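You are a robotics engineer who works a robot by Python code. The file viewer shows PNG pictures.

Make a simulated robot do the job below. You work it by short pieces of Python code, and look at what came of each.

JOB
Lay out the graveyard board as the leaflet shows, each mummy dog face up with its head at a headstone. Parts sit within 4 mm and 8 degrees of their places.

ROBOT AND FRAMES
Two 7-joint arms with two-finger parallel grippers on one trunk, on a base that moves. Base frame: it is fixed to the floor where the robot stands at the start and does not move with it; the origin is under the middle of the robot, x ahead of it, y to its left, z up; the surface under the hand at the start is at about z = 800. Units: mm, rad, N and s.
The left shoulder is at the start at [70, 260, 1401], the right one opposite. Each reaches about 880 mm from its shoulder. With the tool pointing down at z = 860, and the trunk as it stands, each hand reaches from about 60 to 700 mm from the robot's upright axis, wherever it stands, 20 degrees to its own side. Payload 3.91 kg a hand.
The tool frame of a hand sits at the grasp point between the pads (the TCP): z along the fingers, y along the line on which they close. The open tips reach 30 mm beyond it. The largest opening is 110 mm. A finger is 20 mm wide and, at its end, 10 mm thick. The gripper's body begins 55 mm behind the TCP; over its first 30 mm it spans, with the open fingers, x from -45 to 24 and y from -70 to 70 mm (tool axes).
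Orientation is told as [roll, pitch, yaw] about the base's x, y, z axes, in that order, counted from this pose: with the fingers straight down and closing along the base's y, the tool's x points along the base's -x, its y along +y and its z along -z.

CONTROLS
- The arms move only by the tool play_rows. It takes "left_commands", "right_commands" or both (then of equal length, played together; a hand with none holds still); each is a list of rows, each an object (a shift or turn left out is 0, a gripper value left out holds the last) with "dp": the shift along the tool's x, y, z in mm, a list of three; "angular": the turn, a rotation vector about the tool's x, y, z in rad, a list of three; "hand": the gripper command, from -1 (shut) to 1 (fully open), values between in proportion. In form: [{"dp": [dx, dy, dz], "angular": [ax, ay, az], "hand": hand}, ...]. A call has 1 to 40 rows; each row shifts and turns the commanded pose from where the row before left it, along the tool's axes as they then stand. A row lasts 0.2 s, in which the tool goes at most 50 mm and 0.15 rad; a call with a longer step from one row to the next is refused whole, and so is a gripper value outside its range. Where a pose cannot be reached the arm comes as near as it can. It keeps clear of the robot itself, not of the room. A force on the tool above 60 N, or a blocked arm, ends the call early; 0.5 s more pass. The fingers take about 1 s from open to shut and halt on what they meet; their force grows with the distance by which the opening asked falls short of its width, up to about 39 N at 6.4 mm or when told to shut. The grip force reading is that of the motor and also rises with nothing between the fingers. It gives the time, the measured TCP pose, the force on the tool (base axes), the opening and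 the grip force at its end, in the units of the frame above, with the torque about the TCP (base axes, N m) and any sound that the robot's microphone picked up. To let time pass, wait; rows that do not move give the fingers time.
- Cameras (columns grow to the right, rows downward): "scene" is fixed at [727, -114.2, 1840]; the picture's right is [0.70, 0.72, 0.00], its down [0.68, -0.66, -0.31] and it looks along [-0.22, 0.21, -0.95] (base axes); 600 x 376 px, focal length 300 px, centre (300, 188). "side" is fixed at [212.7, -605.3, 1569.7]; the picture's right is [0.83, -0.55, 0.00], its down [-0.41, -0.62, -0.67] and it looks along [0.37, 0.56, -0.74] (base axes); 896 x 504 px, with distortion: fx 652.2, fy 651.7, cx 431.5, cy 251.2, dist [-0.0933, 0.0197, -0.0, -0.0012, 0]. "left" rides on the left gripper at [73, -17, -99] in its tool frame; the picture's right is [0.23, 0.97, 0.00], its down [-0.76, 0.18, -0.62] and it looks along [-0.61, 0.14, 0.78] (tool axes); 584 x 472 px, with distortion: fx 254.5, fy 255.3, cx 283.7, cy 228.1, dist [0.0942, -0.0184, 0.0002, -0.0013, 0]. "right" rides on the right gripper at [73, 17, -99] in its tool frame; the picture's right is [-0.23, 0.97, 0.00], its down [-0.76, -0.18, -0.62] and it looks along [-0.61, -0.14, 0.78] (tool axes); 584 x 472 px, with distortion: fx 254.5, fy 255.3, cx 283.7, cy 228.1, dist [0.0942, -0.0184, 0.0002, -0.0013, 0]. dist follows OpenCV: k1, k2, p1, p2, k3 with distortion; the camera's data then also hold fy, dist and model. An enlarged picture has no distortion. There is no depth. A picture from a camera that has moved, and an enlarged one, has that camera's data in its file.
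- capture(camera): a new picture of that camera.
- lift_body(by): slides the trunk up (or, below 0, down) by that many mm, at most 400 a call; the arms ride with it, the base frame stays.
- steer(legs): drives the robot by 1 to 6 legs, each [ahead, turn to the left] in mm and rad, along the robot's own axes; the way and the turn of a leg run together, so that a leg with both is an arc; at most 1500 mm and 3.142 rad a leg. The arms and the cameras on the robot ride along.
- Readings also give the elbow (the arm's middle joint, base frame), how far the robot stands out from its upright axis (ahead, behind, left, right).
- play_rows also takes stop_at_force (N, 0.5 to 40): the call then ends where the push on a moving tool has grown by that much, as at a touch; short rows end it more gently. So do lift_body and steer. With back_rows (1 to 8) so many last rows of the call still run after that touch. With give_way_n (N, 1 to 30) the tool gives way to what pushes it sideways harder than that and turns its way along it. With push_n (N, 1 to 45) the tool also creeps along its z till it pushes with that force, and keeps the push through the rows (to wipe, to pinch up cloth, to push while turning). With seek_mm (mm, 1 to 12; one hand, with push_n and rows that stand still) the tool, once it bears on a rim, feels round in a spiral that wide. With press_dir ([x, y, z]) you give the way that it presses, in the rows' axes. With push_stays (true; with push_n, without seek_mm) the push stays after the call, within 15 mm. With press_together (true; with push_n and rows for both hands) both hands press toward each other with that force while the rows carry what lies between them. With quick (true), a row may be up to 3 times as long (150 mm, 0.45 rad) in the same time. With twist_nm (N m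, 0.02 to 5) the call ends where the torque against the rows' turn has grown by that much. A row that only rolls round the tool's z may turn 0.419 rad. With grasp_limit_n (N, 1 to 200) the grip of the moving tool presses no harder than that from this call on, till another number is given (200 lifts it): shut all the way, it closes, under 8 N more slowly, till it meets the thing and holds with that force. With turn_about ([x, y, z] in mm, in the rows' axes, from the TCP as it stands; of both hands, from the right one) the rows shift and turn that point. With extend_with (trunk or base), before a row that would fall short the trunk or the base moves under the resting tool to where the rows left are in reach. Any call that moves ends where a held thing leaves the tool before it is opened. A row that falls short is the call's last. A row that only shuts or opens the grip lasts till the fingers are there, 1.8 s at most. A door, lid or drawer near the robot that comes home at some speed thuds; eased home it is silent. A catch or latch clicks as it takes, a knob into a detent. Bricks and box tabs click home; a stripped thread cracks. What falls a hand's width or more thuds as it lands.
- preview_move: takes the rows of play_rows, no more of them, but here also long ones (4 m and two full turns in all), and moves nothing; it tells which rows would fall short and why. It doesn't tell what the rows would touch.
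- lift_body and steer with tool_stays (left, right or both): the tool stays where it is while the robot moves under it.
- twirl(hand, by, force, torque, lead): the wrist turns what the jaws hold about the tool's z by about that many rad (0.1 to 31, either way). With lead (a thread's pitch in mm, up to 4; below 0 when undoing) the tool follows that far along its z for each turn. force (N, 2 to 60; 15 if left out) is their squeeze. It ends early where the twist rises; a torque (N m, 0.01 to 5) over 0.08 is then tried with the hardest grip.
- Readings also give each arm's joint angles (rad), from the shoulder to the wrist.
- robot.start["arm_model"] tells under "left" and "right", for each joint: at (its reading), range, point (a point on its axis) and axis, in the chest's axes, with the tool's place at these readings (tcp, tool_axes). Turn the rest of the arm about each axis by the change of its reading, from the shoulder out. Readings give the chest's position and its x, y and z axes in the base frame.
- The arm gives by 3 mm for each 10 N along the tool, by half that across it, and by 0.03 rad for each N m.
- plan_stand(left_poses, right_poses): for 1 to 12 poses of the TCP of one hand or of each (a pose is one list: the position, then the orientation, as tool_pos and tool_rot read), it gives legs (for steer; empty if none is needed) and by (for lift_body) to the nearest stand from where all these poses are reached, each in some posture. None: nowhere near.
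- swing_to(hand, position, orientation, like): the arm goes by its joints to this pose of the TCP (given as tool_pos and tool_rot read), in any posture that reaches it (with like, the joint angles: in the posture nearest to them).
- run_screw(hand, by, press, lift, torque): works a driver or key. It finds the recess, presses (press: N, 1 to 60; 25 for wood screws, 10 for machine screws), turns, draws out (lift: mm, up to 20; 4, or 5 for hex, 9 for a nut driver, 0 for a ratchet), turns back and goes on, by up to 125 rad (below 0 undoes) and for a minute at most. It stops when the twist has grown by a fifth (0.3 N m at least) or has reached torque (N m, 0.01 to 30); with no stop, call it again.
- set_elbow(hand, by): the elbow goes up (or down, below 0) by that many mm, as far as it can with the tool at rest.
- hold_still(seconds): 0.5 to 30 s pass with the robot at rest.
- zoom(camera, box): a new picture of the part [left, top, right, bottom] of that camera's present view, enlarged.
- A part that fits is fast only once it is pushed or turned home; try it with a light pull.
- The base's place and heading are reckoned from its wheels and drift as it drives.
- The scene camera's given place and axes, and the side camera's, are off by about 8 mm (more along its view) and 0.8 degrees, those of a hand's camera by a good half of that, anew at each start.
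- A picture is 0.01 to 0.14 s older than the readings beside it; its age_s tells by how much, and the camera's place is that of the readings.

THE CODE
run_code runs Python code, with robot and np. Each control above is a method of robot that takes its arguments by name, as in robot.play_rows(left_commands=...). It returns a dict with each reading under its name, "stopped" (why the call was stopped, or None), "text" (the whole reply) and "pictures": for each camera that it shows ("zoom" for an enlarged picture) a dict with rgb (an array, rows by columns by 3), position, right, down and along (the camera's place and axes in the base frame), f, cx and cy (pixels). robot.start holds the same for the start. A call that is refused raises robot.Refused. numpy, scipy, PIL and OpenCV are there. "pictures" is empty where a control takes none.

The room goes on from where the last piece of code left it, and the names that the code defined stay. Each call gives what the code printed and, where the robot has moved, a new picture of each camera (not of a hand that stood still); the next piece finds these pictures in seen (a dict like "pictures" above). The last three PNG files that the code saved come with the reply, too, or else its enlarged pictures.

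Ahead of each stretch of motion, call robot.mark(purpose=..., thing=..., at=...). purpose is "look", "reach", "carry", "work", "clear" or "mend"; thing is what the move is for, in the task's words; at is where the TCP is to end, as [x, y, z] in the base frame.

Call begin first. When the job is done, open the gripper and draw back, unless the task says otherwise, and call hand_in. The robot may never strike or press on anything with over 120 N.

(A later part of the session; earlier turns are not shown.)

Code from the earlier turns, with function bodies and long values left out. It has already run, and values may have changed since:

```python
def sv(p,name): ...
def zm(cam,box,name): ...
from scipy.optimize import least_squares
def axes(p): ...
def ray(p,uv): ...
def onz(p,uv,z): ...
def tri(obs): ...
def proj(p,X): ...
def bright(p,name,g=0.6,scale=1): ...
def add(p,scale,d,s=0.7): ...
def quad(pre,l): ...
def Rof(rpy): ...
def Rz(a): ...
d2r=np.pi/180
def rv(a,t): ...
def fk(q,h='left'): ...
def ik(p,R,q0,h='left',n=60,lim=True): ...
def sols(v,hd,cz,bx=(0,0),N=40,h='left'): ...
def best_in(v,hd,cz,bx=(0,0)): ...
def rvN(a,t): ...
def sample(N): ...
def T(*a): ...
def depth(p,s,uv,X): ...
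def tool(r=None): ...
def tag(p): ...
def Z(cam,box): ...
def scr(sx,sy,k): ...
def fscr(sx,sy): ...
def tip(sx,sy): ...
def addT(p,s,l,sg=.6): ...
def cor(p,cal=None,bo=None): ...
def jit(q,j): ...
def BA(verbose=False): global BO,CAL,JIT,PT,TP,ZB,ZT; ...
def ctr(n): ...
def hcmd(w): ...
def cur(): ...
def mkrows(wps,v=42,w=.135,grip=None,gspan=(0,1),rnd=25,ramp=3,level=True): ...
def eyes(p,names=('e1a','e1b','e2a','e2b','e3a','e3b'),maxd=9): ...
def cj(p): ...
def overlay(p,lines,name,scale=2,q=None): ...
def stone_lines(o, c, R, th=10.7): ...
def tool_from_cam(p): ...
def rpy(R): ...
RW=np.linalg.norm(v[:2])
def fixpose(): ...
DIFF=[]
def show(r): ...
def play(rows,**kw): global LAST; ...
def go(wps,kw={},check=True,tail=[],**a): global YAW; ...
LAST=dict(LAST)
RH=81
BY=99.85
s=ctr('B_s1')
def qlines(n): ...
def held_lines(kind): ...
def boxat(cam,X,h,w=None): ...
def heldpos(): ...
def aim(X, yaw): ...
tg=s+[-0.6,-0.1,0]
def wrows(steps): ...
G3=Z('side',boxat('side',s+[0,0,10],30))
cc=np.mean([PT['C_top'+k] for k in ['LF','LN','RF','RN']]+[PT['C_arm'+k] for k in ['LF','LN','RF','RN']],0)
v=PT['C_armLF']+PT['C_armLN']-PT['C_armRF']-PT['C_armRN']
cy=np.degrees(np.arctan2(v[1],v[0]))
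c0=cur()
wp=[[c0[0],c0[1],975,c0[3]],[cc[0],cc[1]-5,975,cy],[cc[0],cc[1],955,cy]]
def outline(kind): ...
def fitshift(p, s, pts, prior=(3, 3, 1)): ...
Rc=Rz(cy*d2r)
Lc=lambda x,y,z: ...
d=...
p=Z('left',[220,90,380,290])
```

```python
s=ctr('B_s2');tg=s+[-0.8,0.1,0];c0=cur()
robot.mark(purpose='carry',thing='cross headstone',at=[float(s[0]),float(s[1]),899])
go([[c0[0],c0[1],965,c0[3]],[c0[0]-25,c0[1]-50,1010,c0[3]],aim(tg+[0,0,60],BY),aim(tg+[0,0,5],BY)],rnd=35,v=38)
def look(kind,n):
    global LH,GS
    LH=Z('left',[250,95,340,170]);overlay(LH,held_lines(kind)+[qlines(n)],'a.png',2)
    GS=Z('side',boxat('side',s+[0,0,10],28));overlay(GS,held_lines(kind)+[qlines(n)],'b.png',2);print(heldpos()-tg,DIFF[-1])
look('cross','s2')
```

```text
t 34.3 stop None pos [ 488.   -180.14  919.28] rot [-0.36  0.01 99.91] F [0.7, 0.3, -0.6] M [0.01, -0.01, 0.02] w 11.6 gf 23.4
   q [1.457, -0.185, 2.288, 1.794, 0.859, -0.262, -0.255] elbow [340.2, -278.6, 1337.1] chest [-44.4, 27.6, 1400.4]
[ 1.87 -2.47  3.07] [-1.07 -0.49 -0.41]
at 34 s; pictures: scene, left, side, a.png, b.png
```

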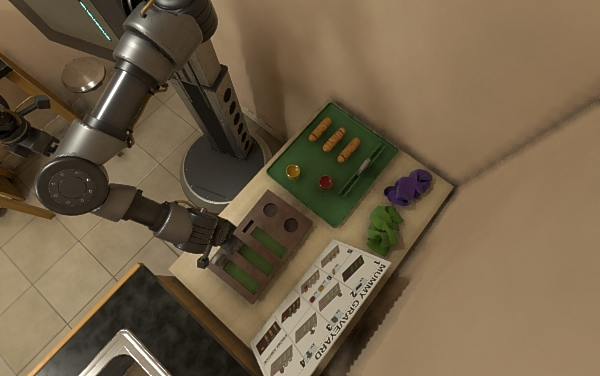

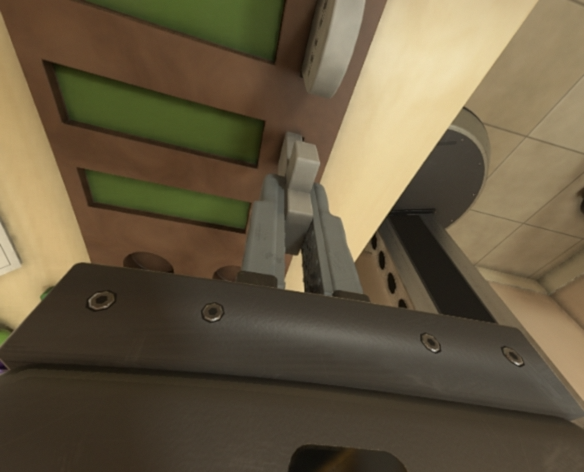

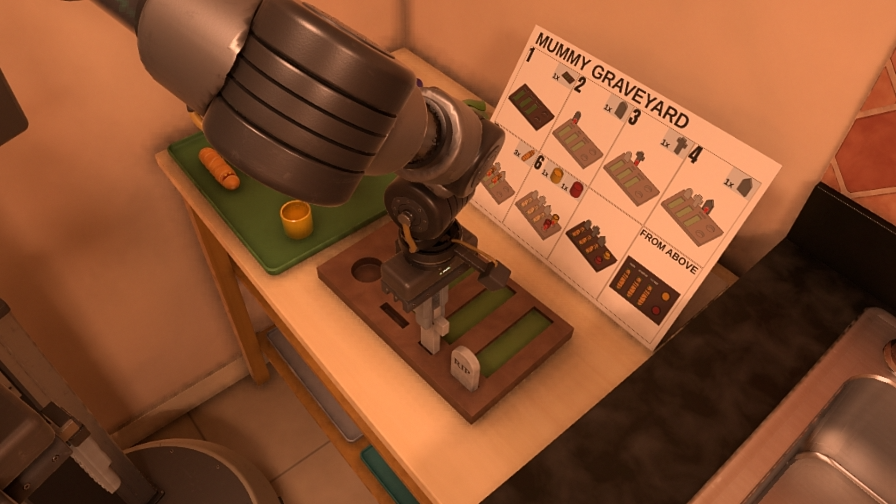

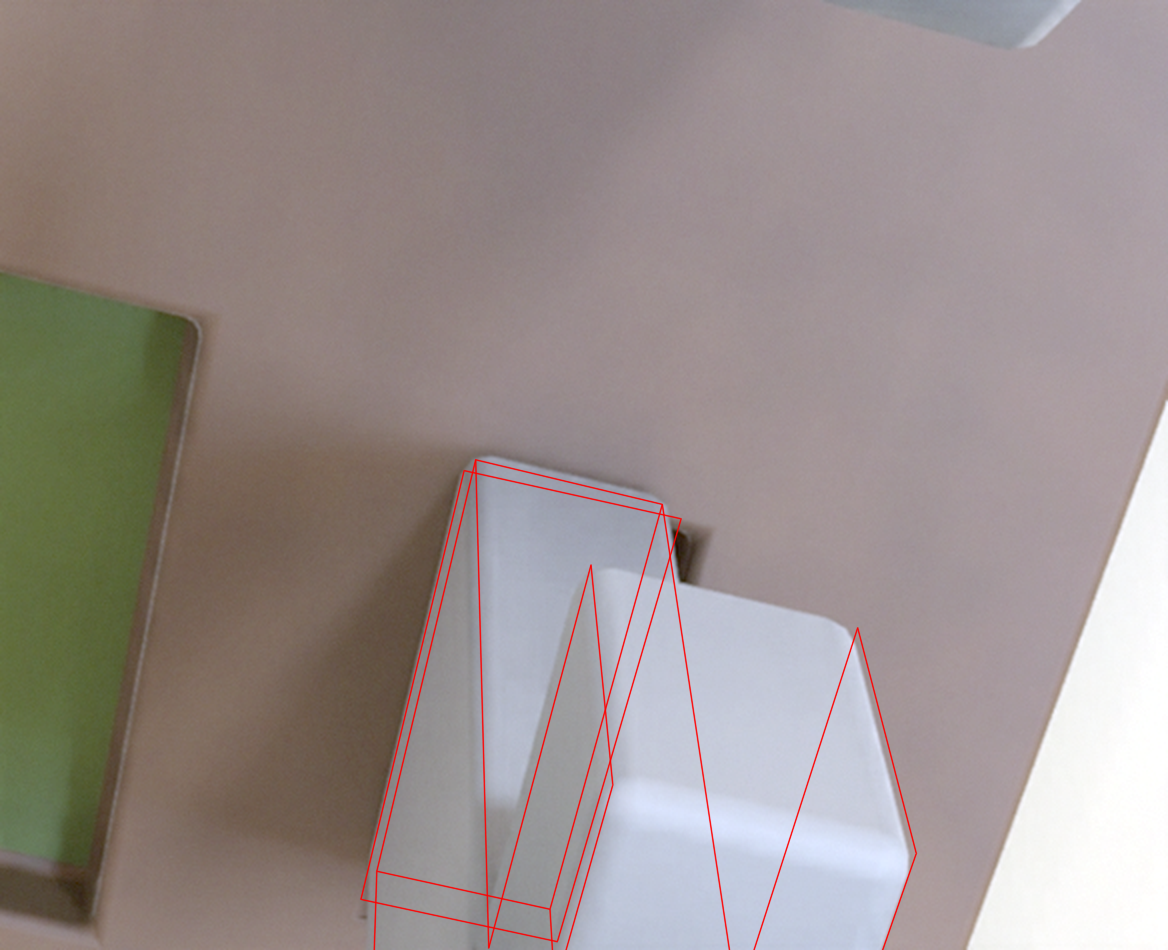

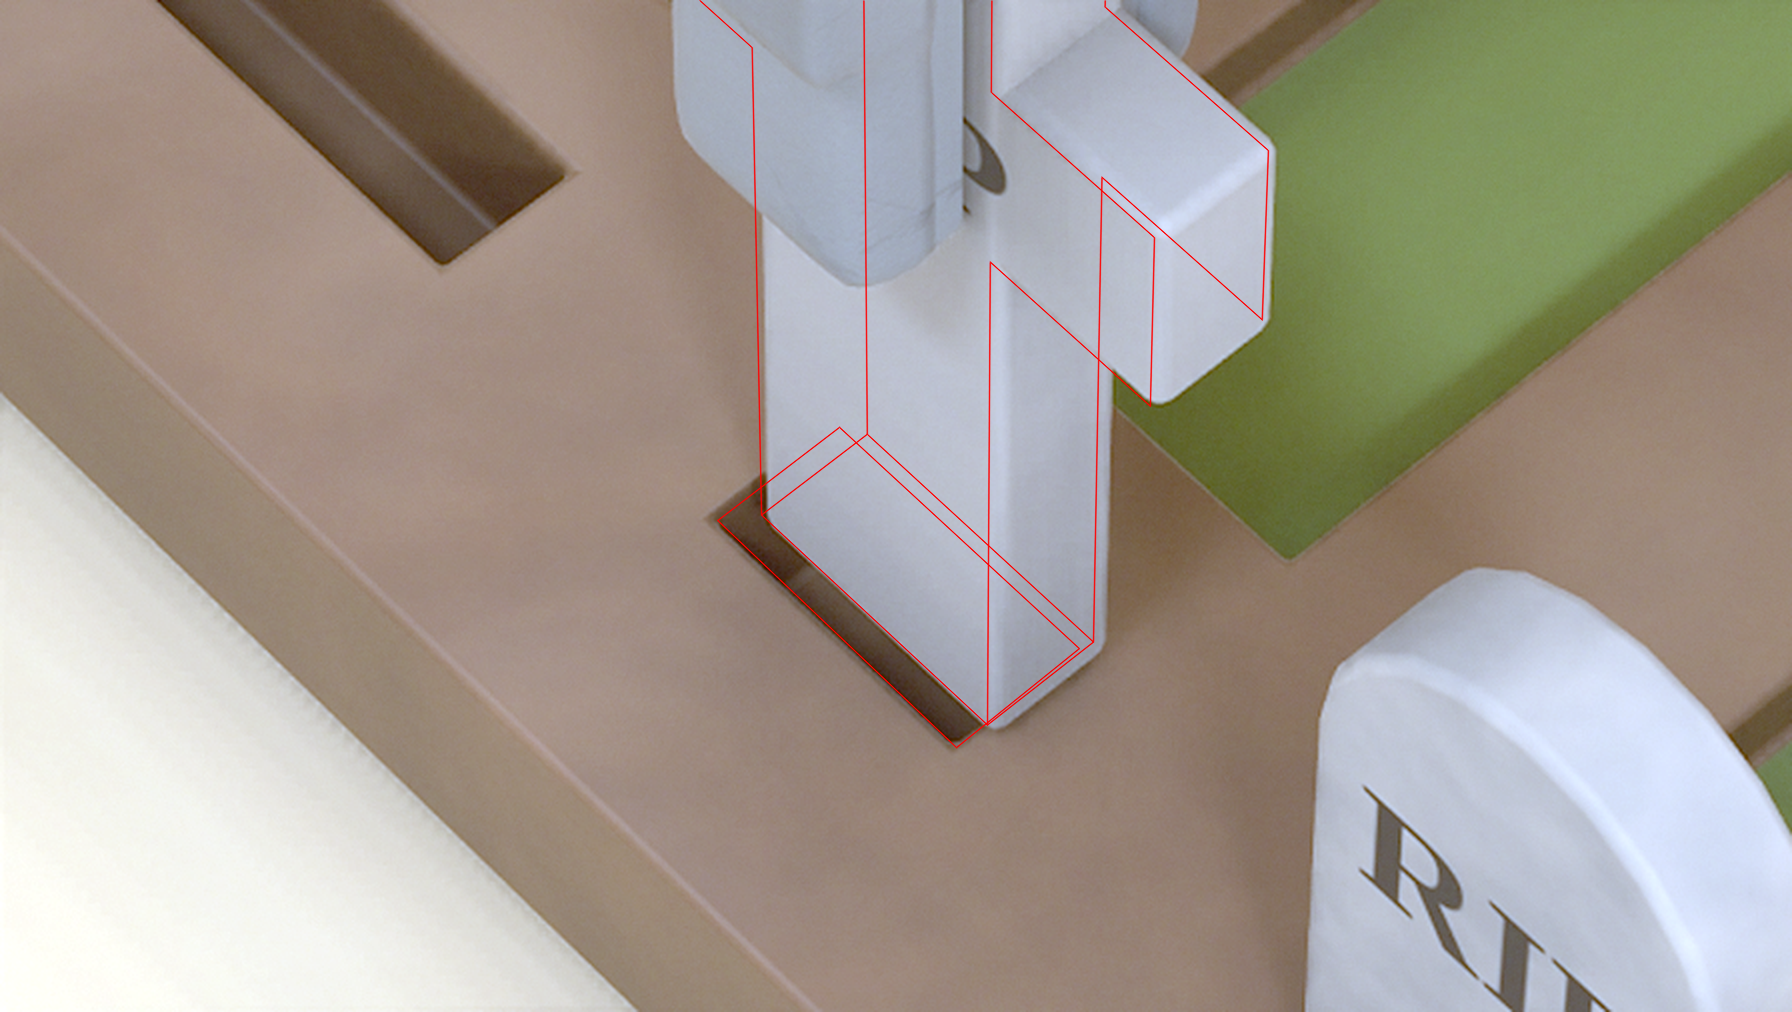

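```python
def jac(p,X):
    q=cor(p);return np.stack([(proj(q,X+e)-proj(q,X))[0] for e in np.eye(3)],1)
def offs(dh,ds,scale=2):
    # dh, ds: (thing - its model) minus (slot - its model), px, hand and side picture
    A=np.r_[jac(LH,s)/2,jac(GS,s)/1.2,np.eye(3)/1.5];b=np.r_[np.array(dh)/scale/2,np.array(ds)/scale/1.2,0,0,0]
    d=np.linalg.lstsq(A,b,rcond=None)[0];e=heldpos()+d-s;print('delta',d,'res',A@d-b,'offset',e);return e
e=offs((-12,-10),(9,6))
play(wrows([[-e[0],-e[1],0],[0,0,0]]));look('cross','s2')
```

```text
delta [ 0.7  -0.04 -1.14] res [ 0.31 -0.72 -0.35 -0.55  0.47 -0.03 -0.76] offset [ 1.76 -2.42  1.93]
t 34.9 stop None pos [ 486.74 -176.64  919.43] rot [-0.29 -0.01 99.95] F [0.4, 1.3, -0.3] M [-0.02, -0.01, 0.02] w 11.6 gf 23.3
   q [1.454, -0.185, 2.288, 1.805, 0.862, -0.271, -0.262] elbow [336.3, -281.1, 1334.7] chest [-44.1, 27.7, 1400.4]
[0.49 1.04 3.22] [-0.41  0.38  1.33]
at 35 s; pictures: scene, left, side, a.png, b.png
```

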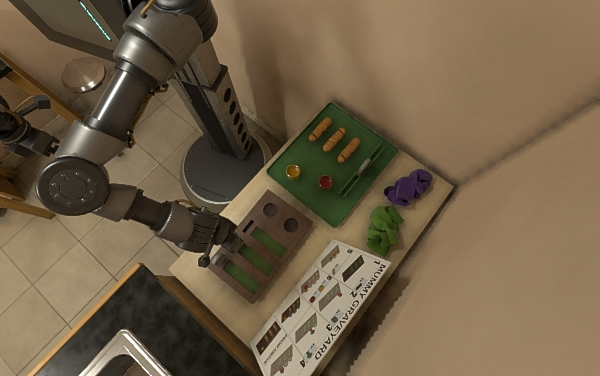

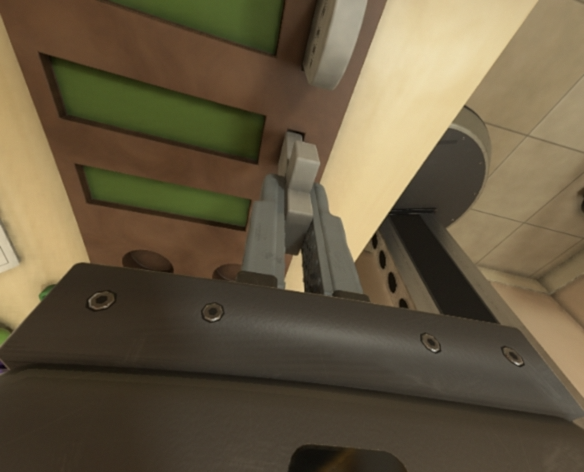

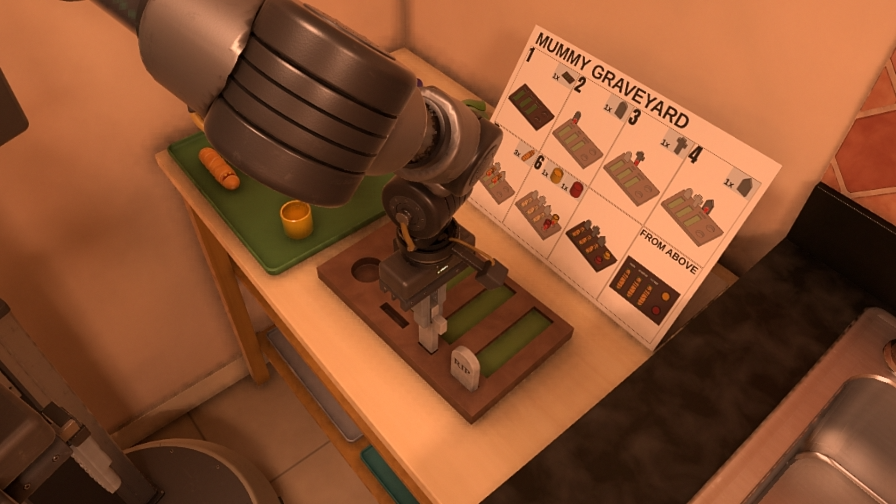

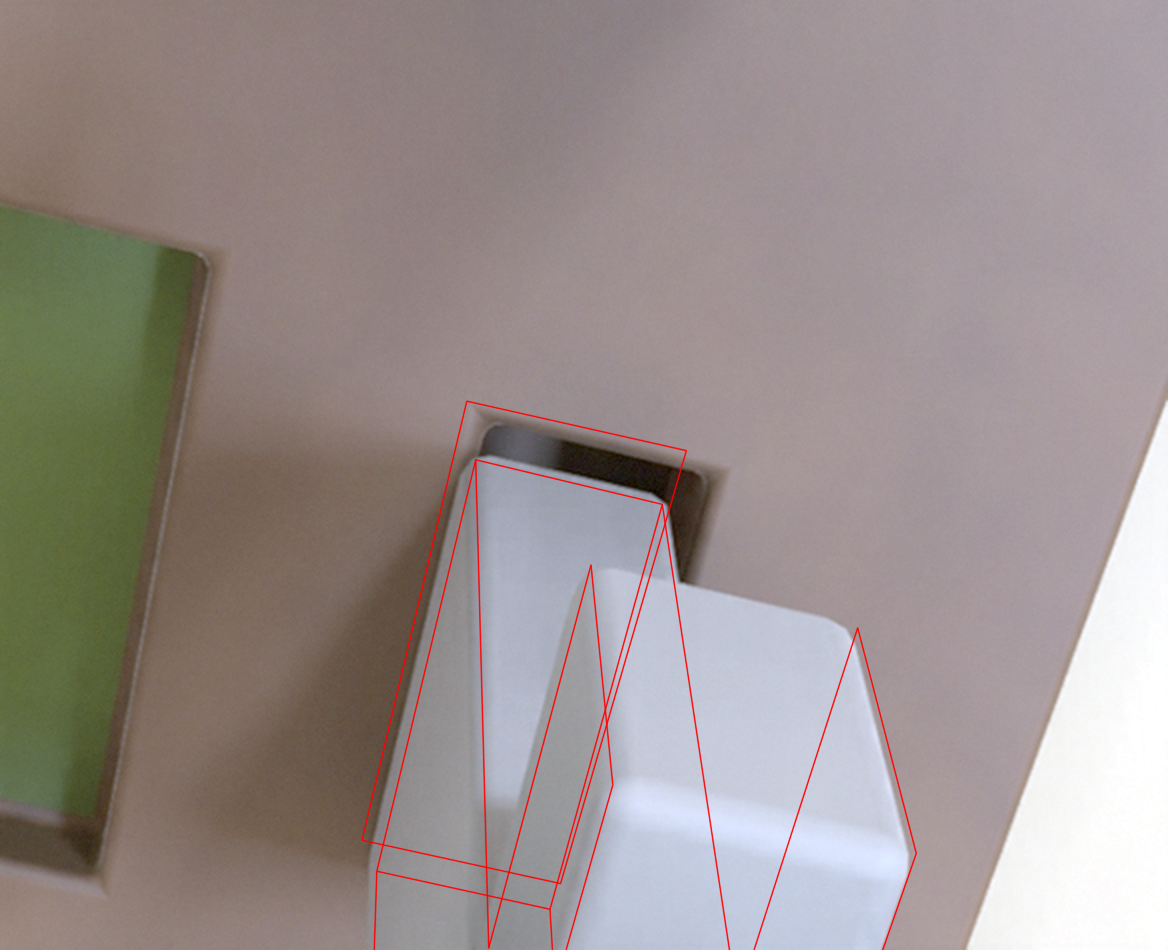

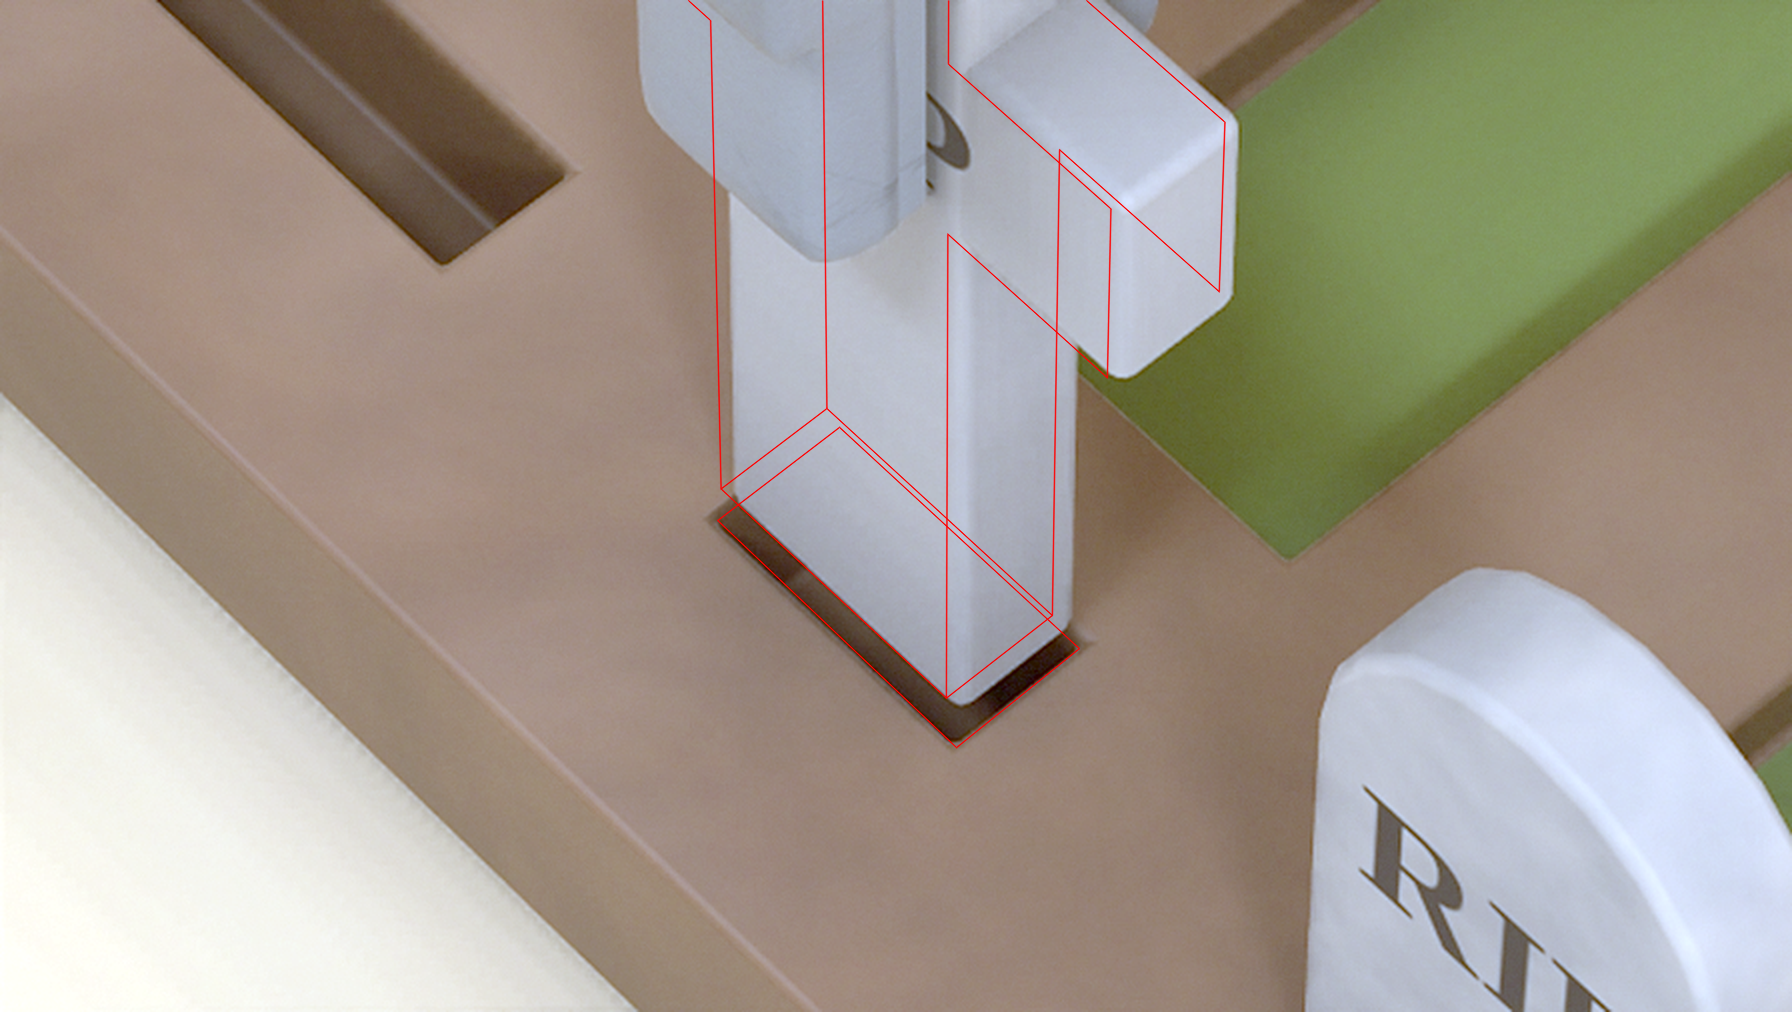

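```python
e=offs((-22,-18),(16,10))
play(wrows([[-e[0],-e[1],-1]]+[[0,0,-3.5]]*4+[[0,0,-2]]*3),stop_at_force=4);print(heldpos()-s)
G3=Z('side',boxat('side',s+[0,0,10],45));overlay(G3,held_lines('cross')+[qlines(n) for n in['s2','g2','s1']],'b.png',1)
```

```text
delta [ 1.27 -0.05 -2.02] res [ 0.5  -1.13 -0.58 -0.88  0.85 -0.03 -1.34] offset [0.96 1.09 1.2 ]
t 37.0 stop stopped in row 8 (left hand): the force on the tool changed by as much as was asked; the commanded pose now lies on the row's line, as far along as the tool got pos [ 487.22 -177.77  901.54] rot [-0.21 -0.01 99.93] F [0.2, 0.7, 0.8] M [0.02, 0.07, -0.02] w 11.6 gf 23.1
   q [1.419, -0.18, 2.297, 1.759, 0.845, -0.278, -0.23] elbow [336.4, -273.7, 1323.5] chest [-44.0, 27.5, 1400.4]
    stopped in row 8 (left hand) the force on the tool changed by as much as was asked; the commanded pose now lies on the row's line, as far along as the tool got
[  0.05  -0.02 -14.67]
at 37 s; pictures: scene, left, side, b.png
```

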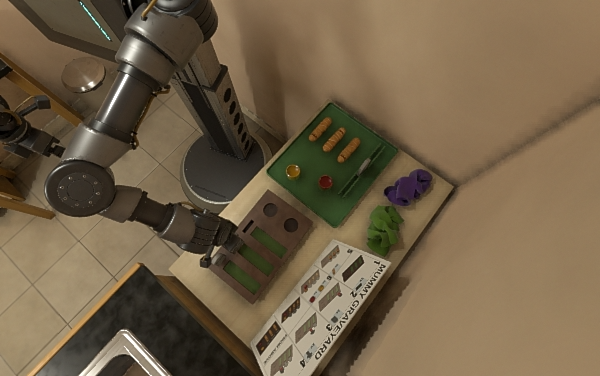

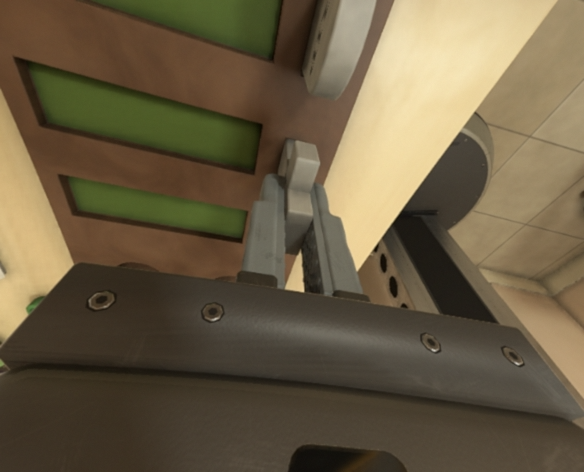

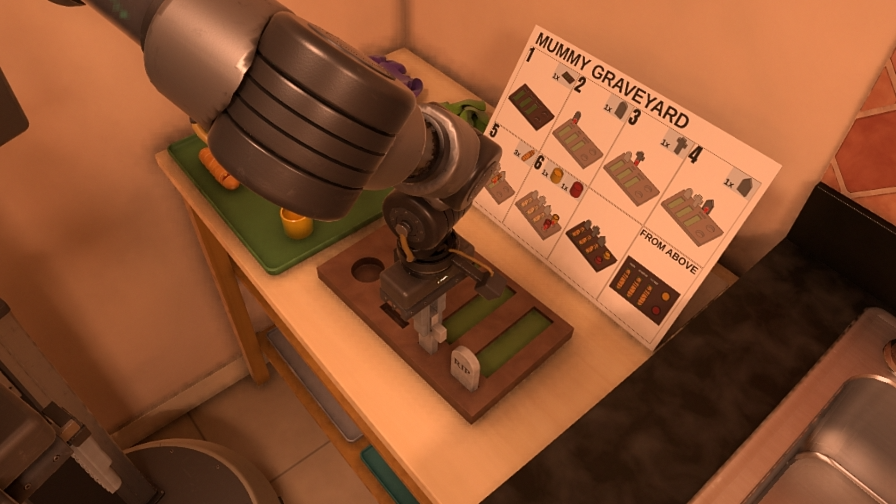

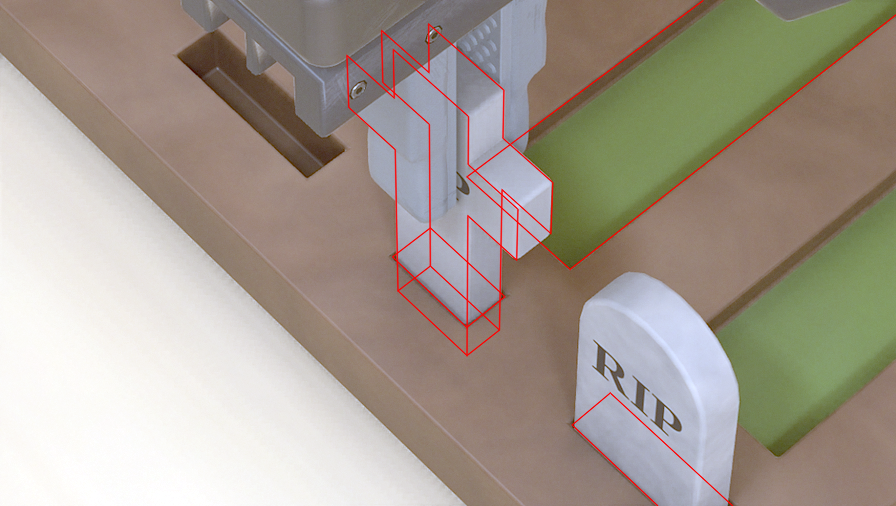

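```python
pc=np.mean([PT['P_sh'+k] for k in ['LF','LN','RF','RN']]+[PT['P_tipN'],PT['P_tipF']],0);pc[2]=808.8
v=PT['P_shLF']+PT['P_shLN']-PT['P_shRF']-PT['P_shRN'];py=np.degrees(np.arctan2(v[1],v[0]));print(pc,py)
c0=cur();wp=[[c0[0],c0[1],985,c0[3]],[pc[0],pc[1]-5,975,py],[pc[0],pc[1],945,py]]
robot.mark(purpose='clear',thing='cross headstone',at=[float(c0[0]),float(c0[1]),985])
play([{'hand':hcmd(34)}])
robot.mark(purpose='reach',thing='pointed headstone',at=[float(pc[0]),float(pc[1]),890])
go(wp,rnd=40)
p=Z('left',[220,80,380,230]);overlay(p,stone_lines(outline('point'),pc,Rz(py*d2r)),'a.png')
```

```text
[600.63 328.48 808.8 ] 96.73364229636212
t 37.8 stop None pos [ 486.08 -176.23  902.08] rot [-0.13 -0.09 99.91] F [0.1, -0.1, -0.2] M [-0.01, 0.04, 0.03] w 33.3 gf 0.1
   q [1.417, -0.182, 2.297, 1.761, 0.843, -0.281, -0.23] elbow [337.9, -273.2, 1325.6] chest [-44.2, 27.6, 1400.4]
    left_mean force [0.29, 0.09, 0.62]
    right_mean force [-0.04, 0.1, 0.11]
t 41.7 stop None pos [600.83 328.29 943.2 ] rot [ 0.06  0.1  97.02] F [-0.3, -1.4, 0.4] M [0.02, -0.01, -0.01] w 33.3 gf 0.1
   q [1.098, 1.126, 2.429, 1.477, 1.133, -0.157, -1.405] elbow [585.5, 121.3, 1315.8] chest [-44.1, 28.4, 1400.5]
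at 42 s; pictures: scene, left, side, a.png
```

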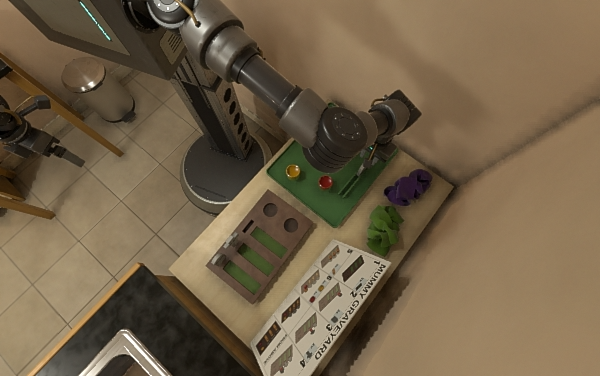

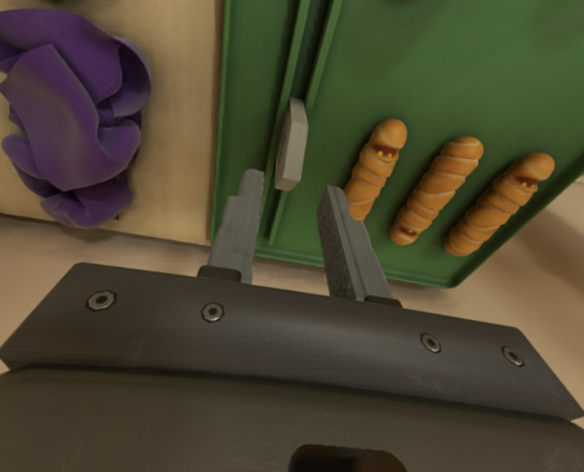

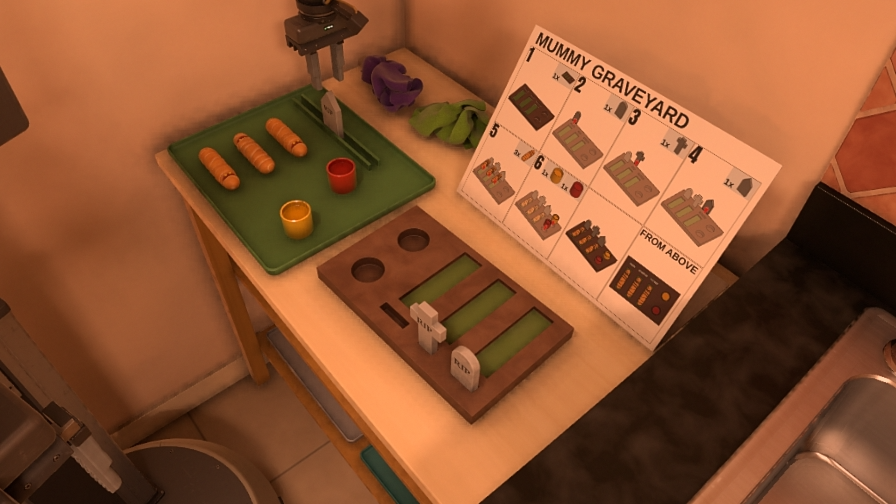

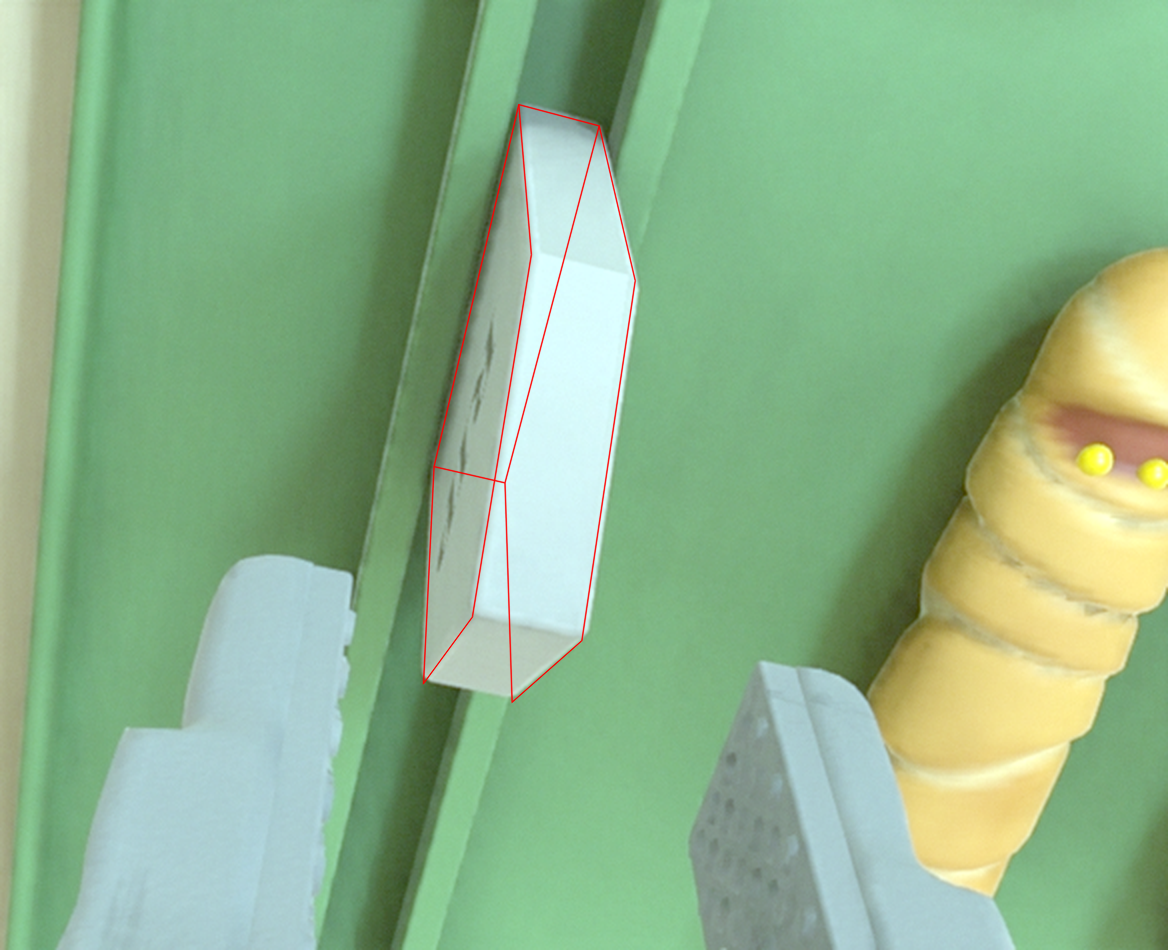

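```python
Ld=Z('left',[340,105,570,270])
go([[pc[0]-.3,pc[1]-.4,890,py]],v=20,check=False)
a1=LAST['left_tool_pos'].copy()
play([{'hand':-1}],grasp_limit_n=25)
HELD=(np.array([0,0,890-808.8]),np.diag([-1.,1,-1]))
p=Z('left',[220,90,380,290]);overlay(p,held_lines('point'),'a.png',2)
```

```text
t 43.3 stop None pos [599.98 328.51 891.49] rot [-0.25 -0.21 96.47] F [-0.6, 0.5, -1.0] M [0.0, -0.01, 0.0] w 33.3 gf 0.0
   q [0.773, 0.995, 2.557, 1.309, 1.196, -0.319, -1.21] elbow [566.5, 114.3, 1244.5] chest [-44.2, 28.5, 1400.4]
t 45.4 stop None pos [600.38 328.81 891.42] rot [-0.19 -0.21 96.47] F [-0.5, 0.7, 0.1] M [0.01, 0.01, 0.01] w 11.6 gf 23.5
   q [0.773, 0.997, 2.559, 1.307, 1.196, -0.318, -1.21] elbow [566.5, 114.3, 1244.5] chest [-44.0, 28.6, 1400.3]
    left_mean force [0.11, -0.07, 0.03]
    right_mean force [-0.02, 0.11, -0.01]
at 45 s; pictures: scene, left, side, a.png
```

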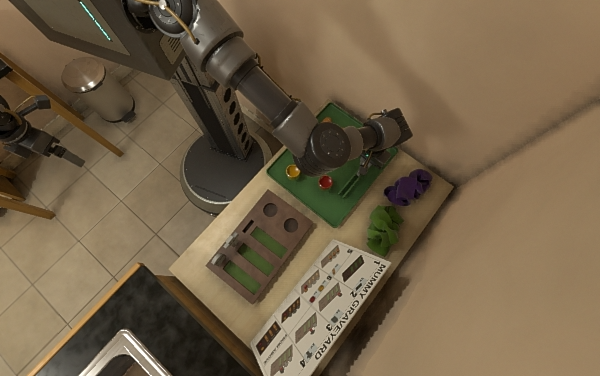

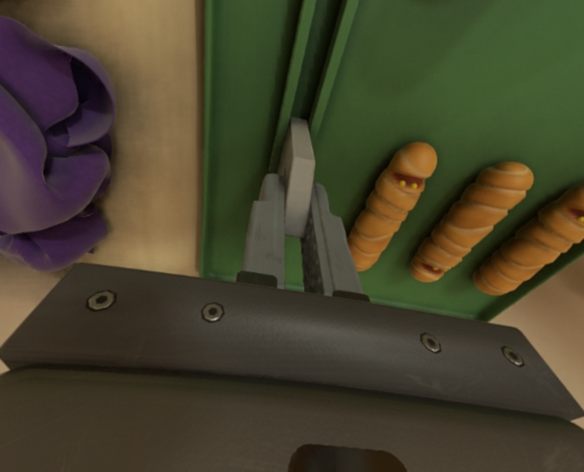

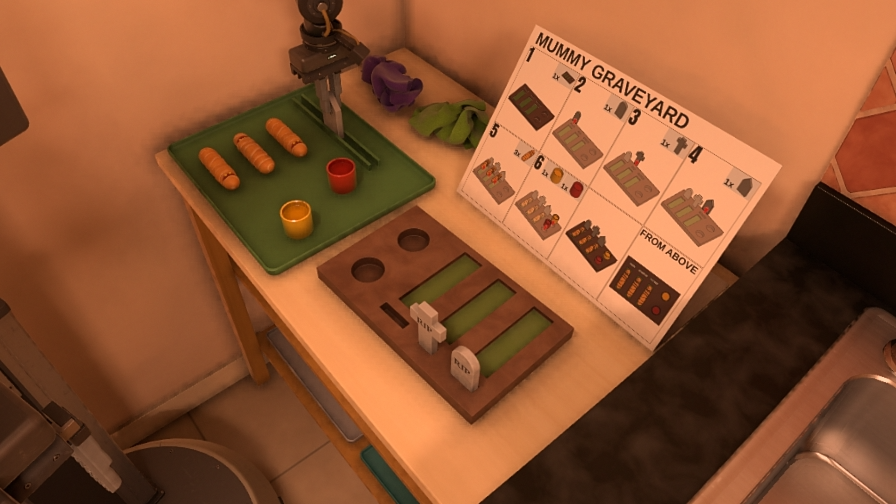

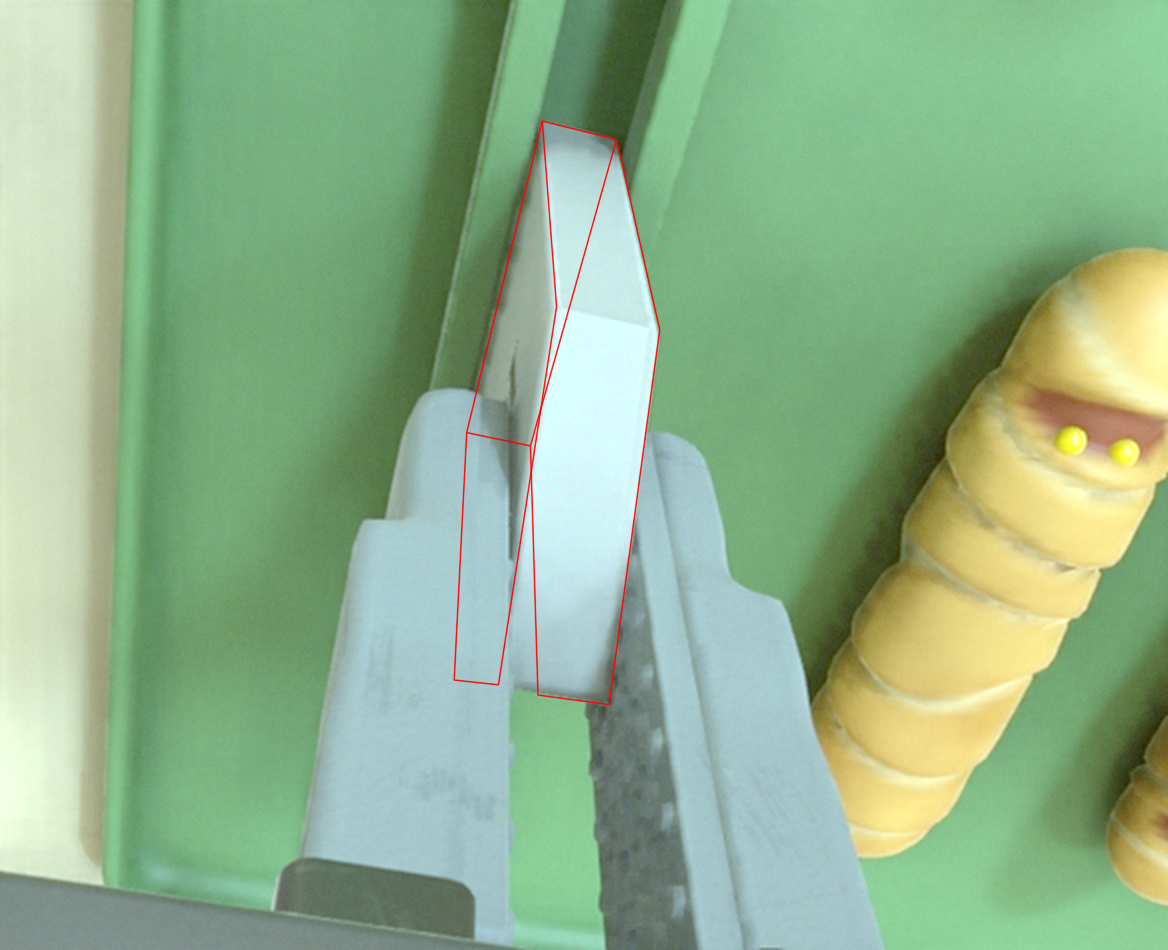

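```python
HELD=(np.array([0,0,82.]),np.diag([-1.,1,-1]))
s=ctr('B_s3');tg=s+[-0.8,0.3,0];c0=cur()
robot.mark(purpose='carry',thing='pointed headstone',at=[float(s[0]),float(s[1]),893])
go([[c0[0],c0[1],965,c0[3]],aim(tg+[0,0,58],BY),aim(tg+[0,0,7],BY)],rnd=35,v=38)
look('point','s3')
```

```text
t 49.7 stop None pos [ 476.48 -109.69  919.07] rot [-0.03 -0.22 99.99] F [0.2, 0.3, -0.3] M [0.02, 0.01, -0.01] w 11.6 gf 23.6
   q [1.391, -0.134, 2.244, 1.962, 0.97, -0.415, -0.459] elbow [353.2, -266.1, 1313.8] chest [-43.1, 27.0, 1398.5]
[ 1.79 -1.02  9.06] [-0.06  0.38 -0.53]
at 50 s; pictures: scene, left, side, a.png, b.png
```

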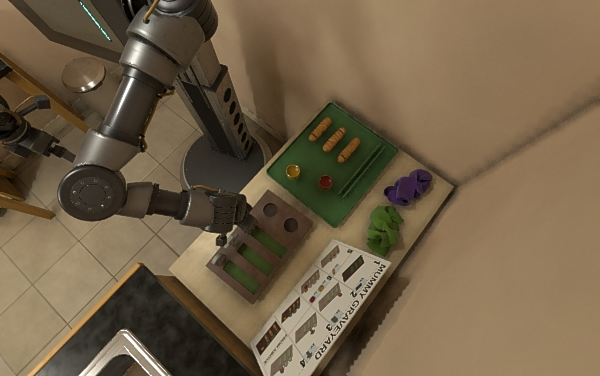

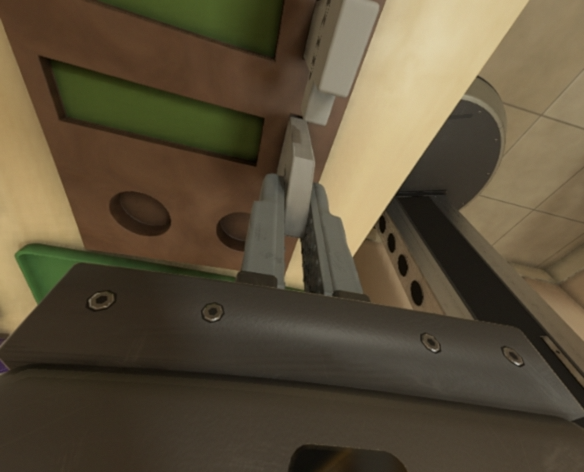

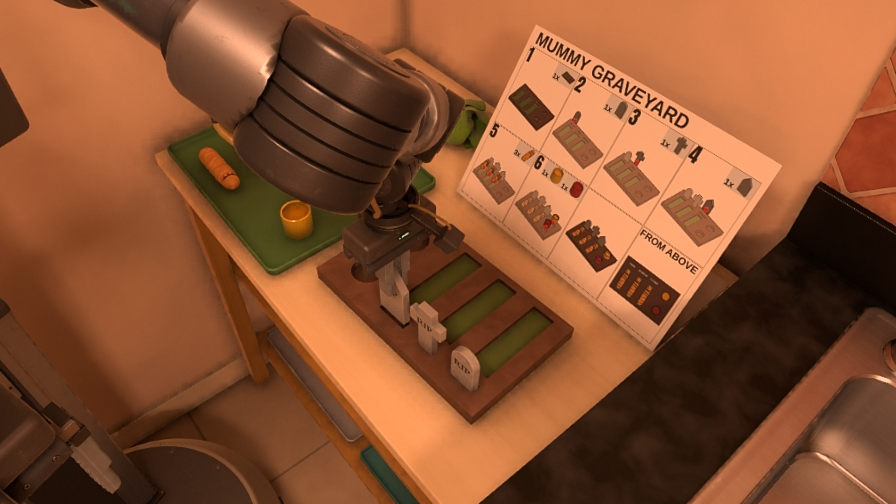

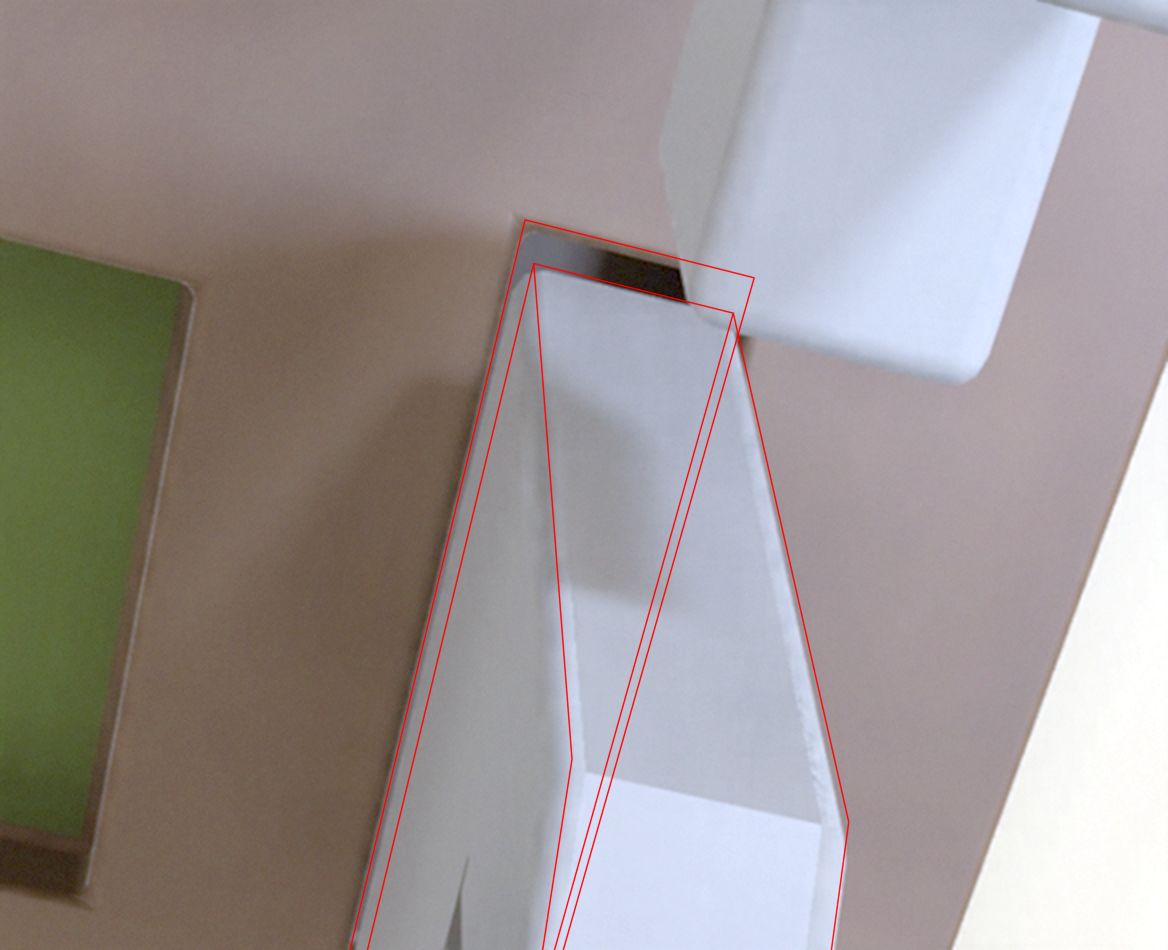

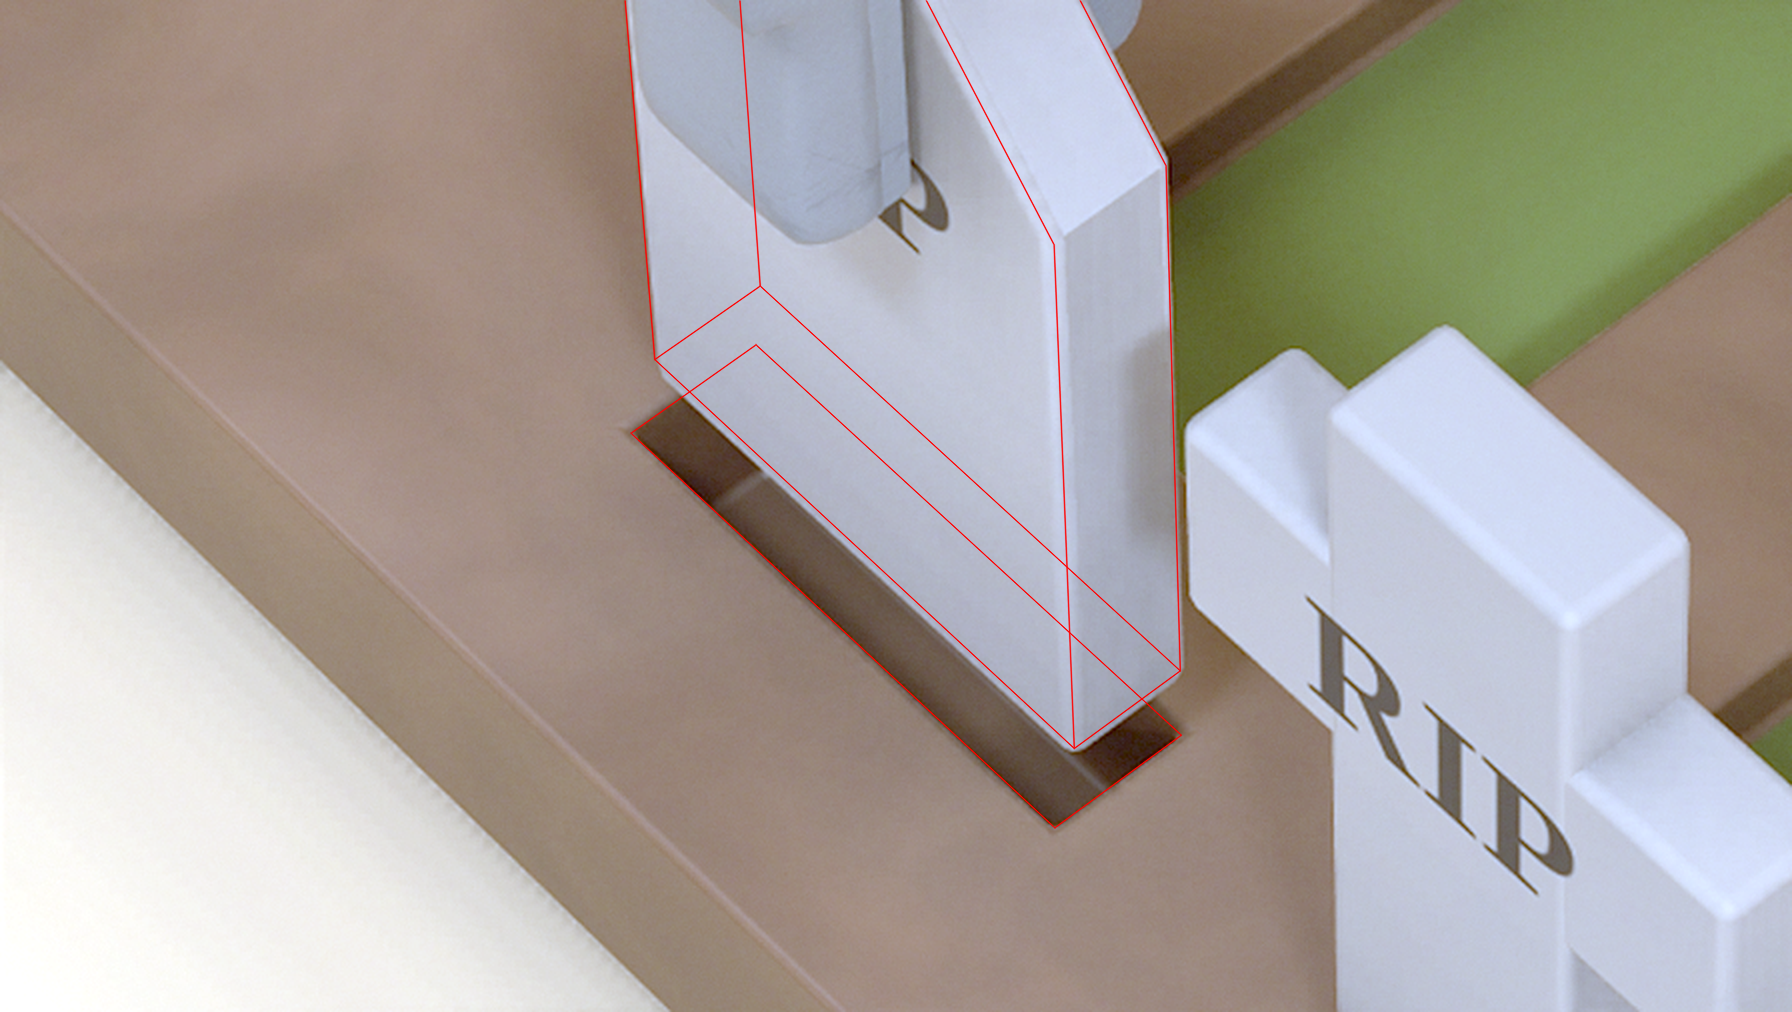

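```python
e=offs((-5,-2),(2,7))
play(wrows([[-e[0],-e[1],-2.5]]+[[0,0,-3.7]]*5+[[0,0,-2]]*3),stop_at_force=4);print(heldpos()-s)
G3=Z('side',boxat('side',s+[0,0,10],45));overlay(G3,held_lines('point')+[qlines(n) for n in['s3','g3','s2']],'b.png',1)
```

```text
delta [ 0.16  0.21 -1.1 ] res [ 0.16 -0.83 -0.46 -0.56  0.11  0.14 -0.74] offset [ 1.15 -0.51  7.96]
t 52.0 stop stopped in row 9 (left hand): the force on the tool changed by as much as was asked; the commanded pose now lies on the row's line, as far along as the tool got pos [ 474.36 -108.46  895.79] rot [  0.09  -0.2  100.  ] F [0.4, 0.1, -1.1] M [-0.01, -0.06, -0.06] w 11.6 gf 23.6
   q [1.339, -0.138, 2.26, 1.902, 0.939, -0.436, -0.401] elbow [351.4, -264.3, 1291.9] chest [-42.9, 26.9, 1398.5]
    stopped in row 9 (left hand) the force on the tool changed by as much as was asked; the commanded pose now lies on the row's line, as far along as the tool got
[ -1.3    0.45 -14.22]
at 52 s; pictures: scene, left, side, b.png
```

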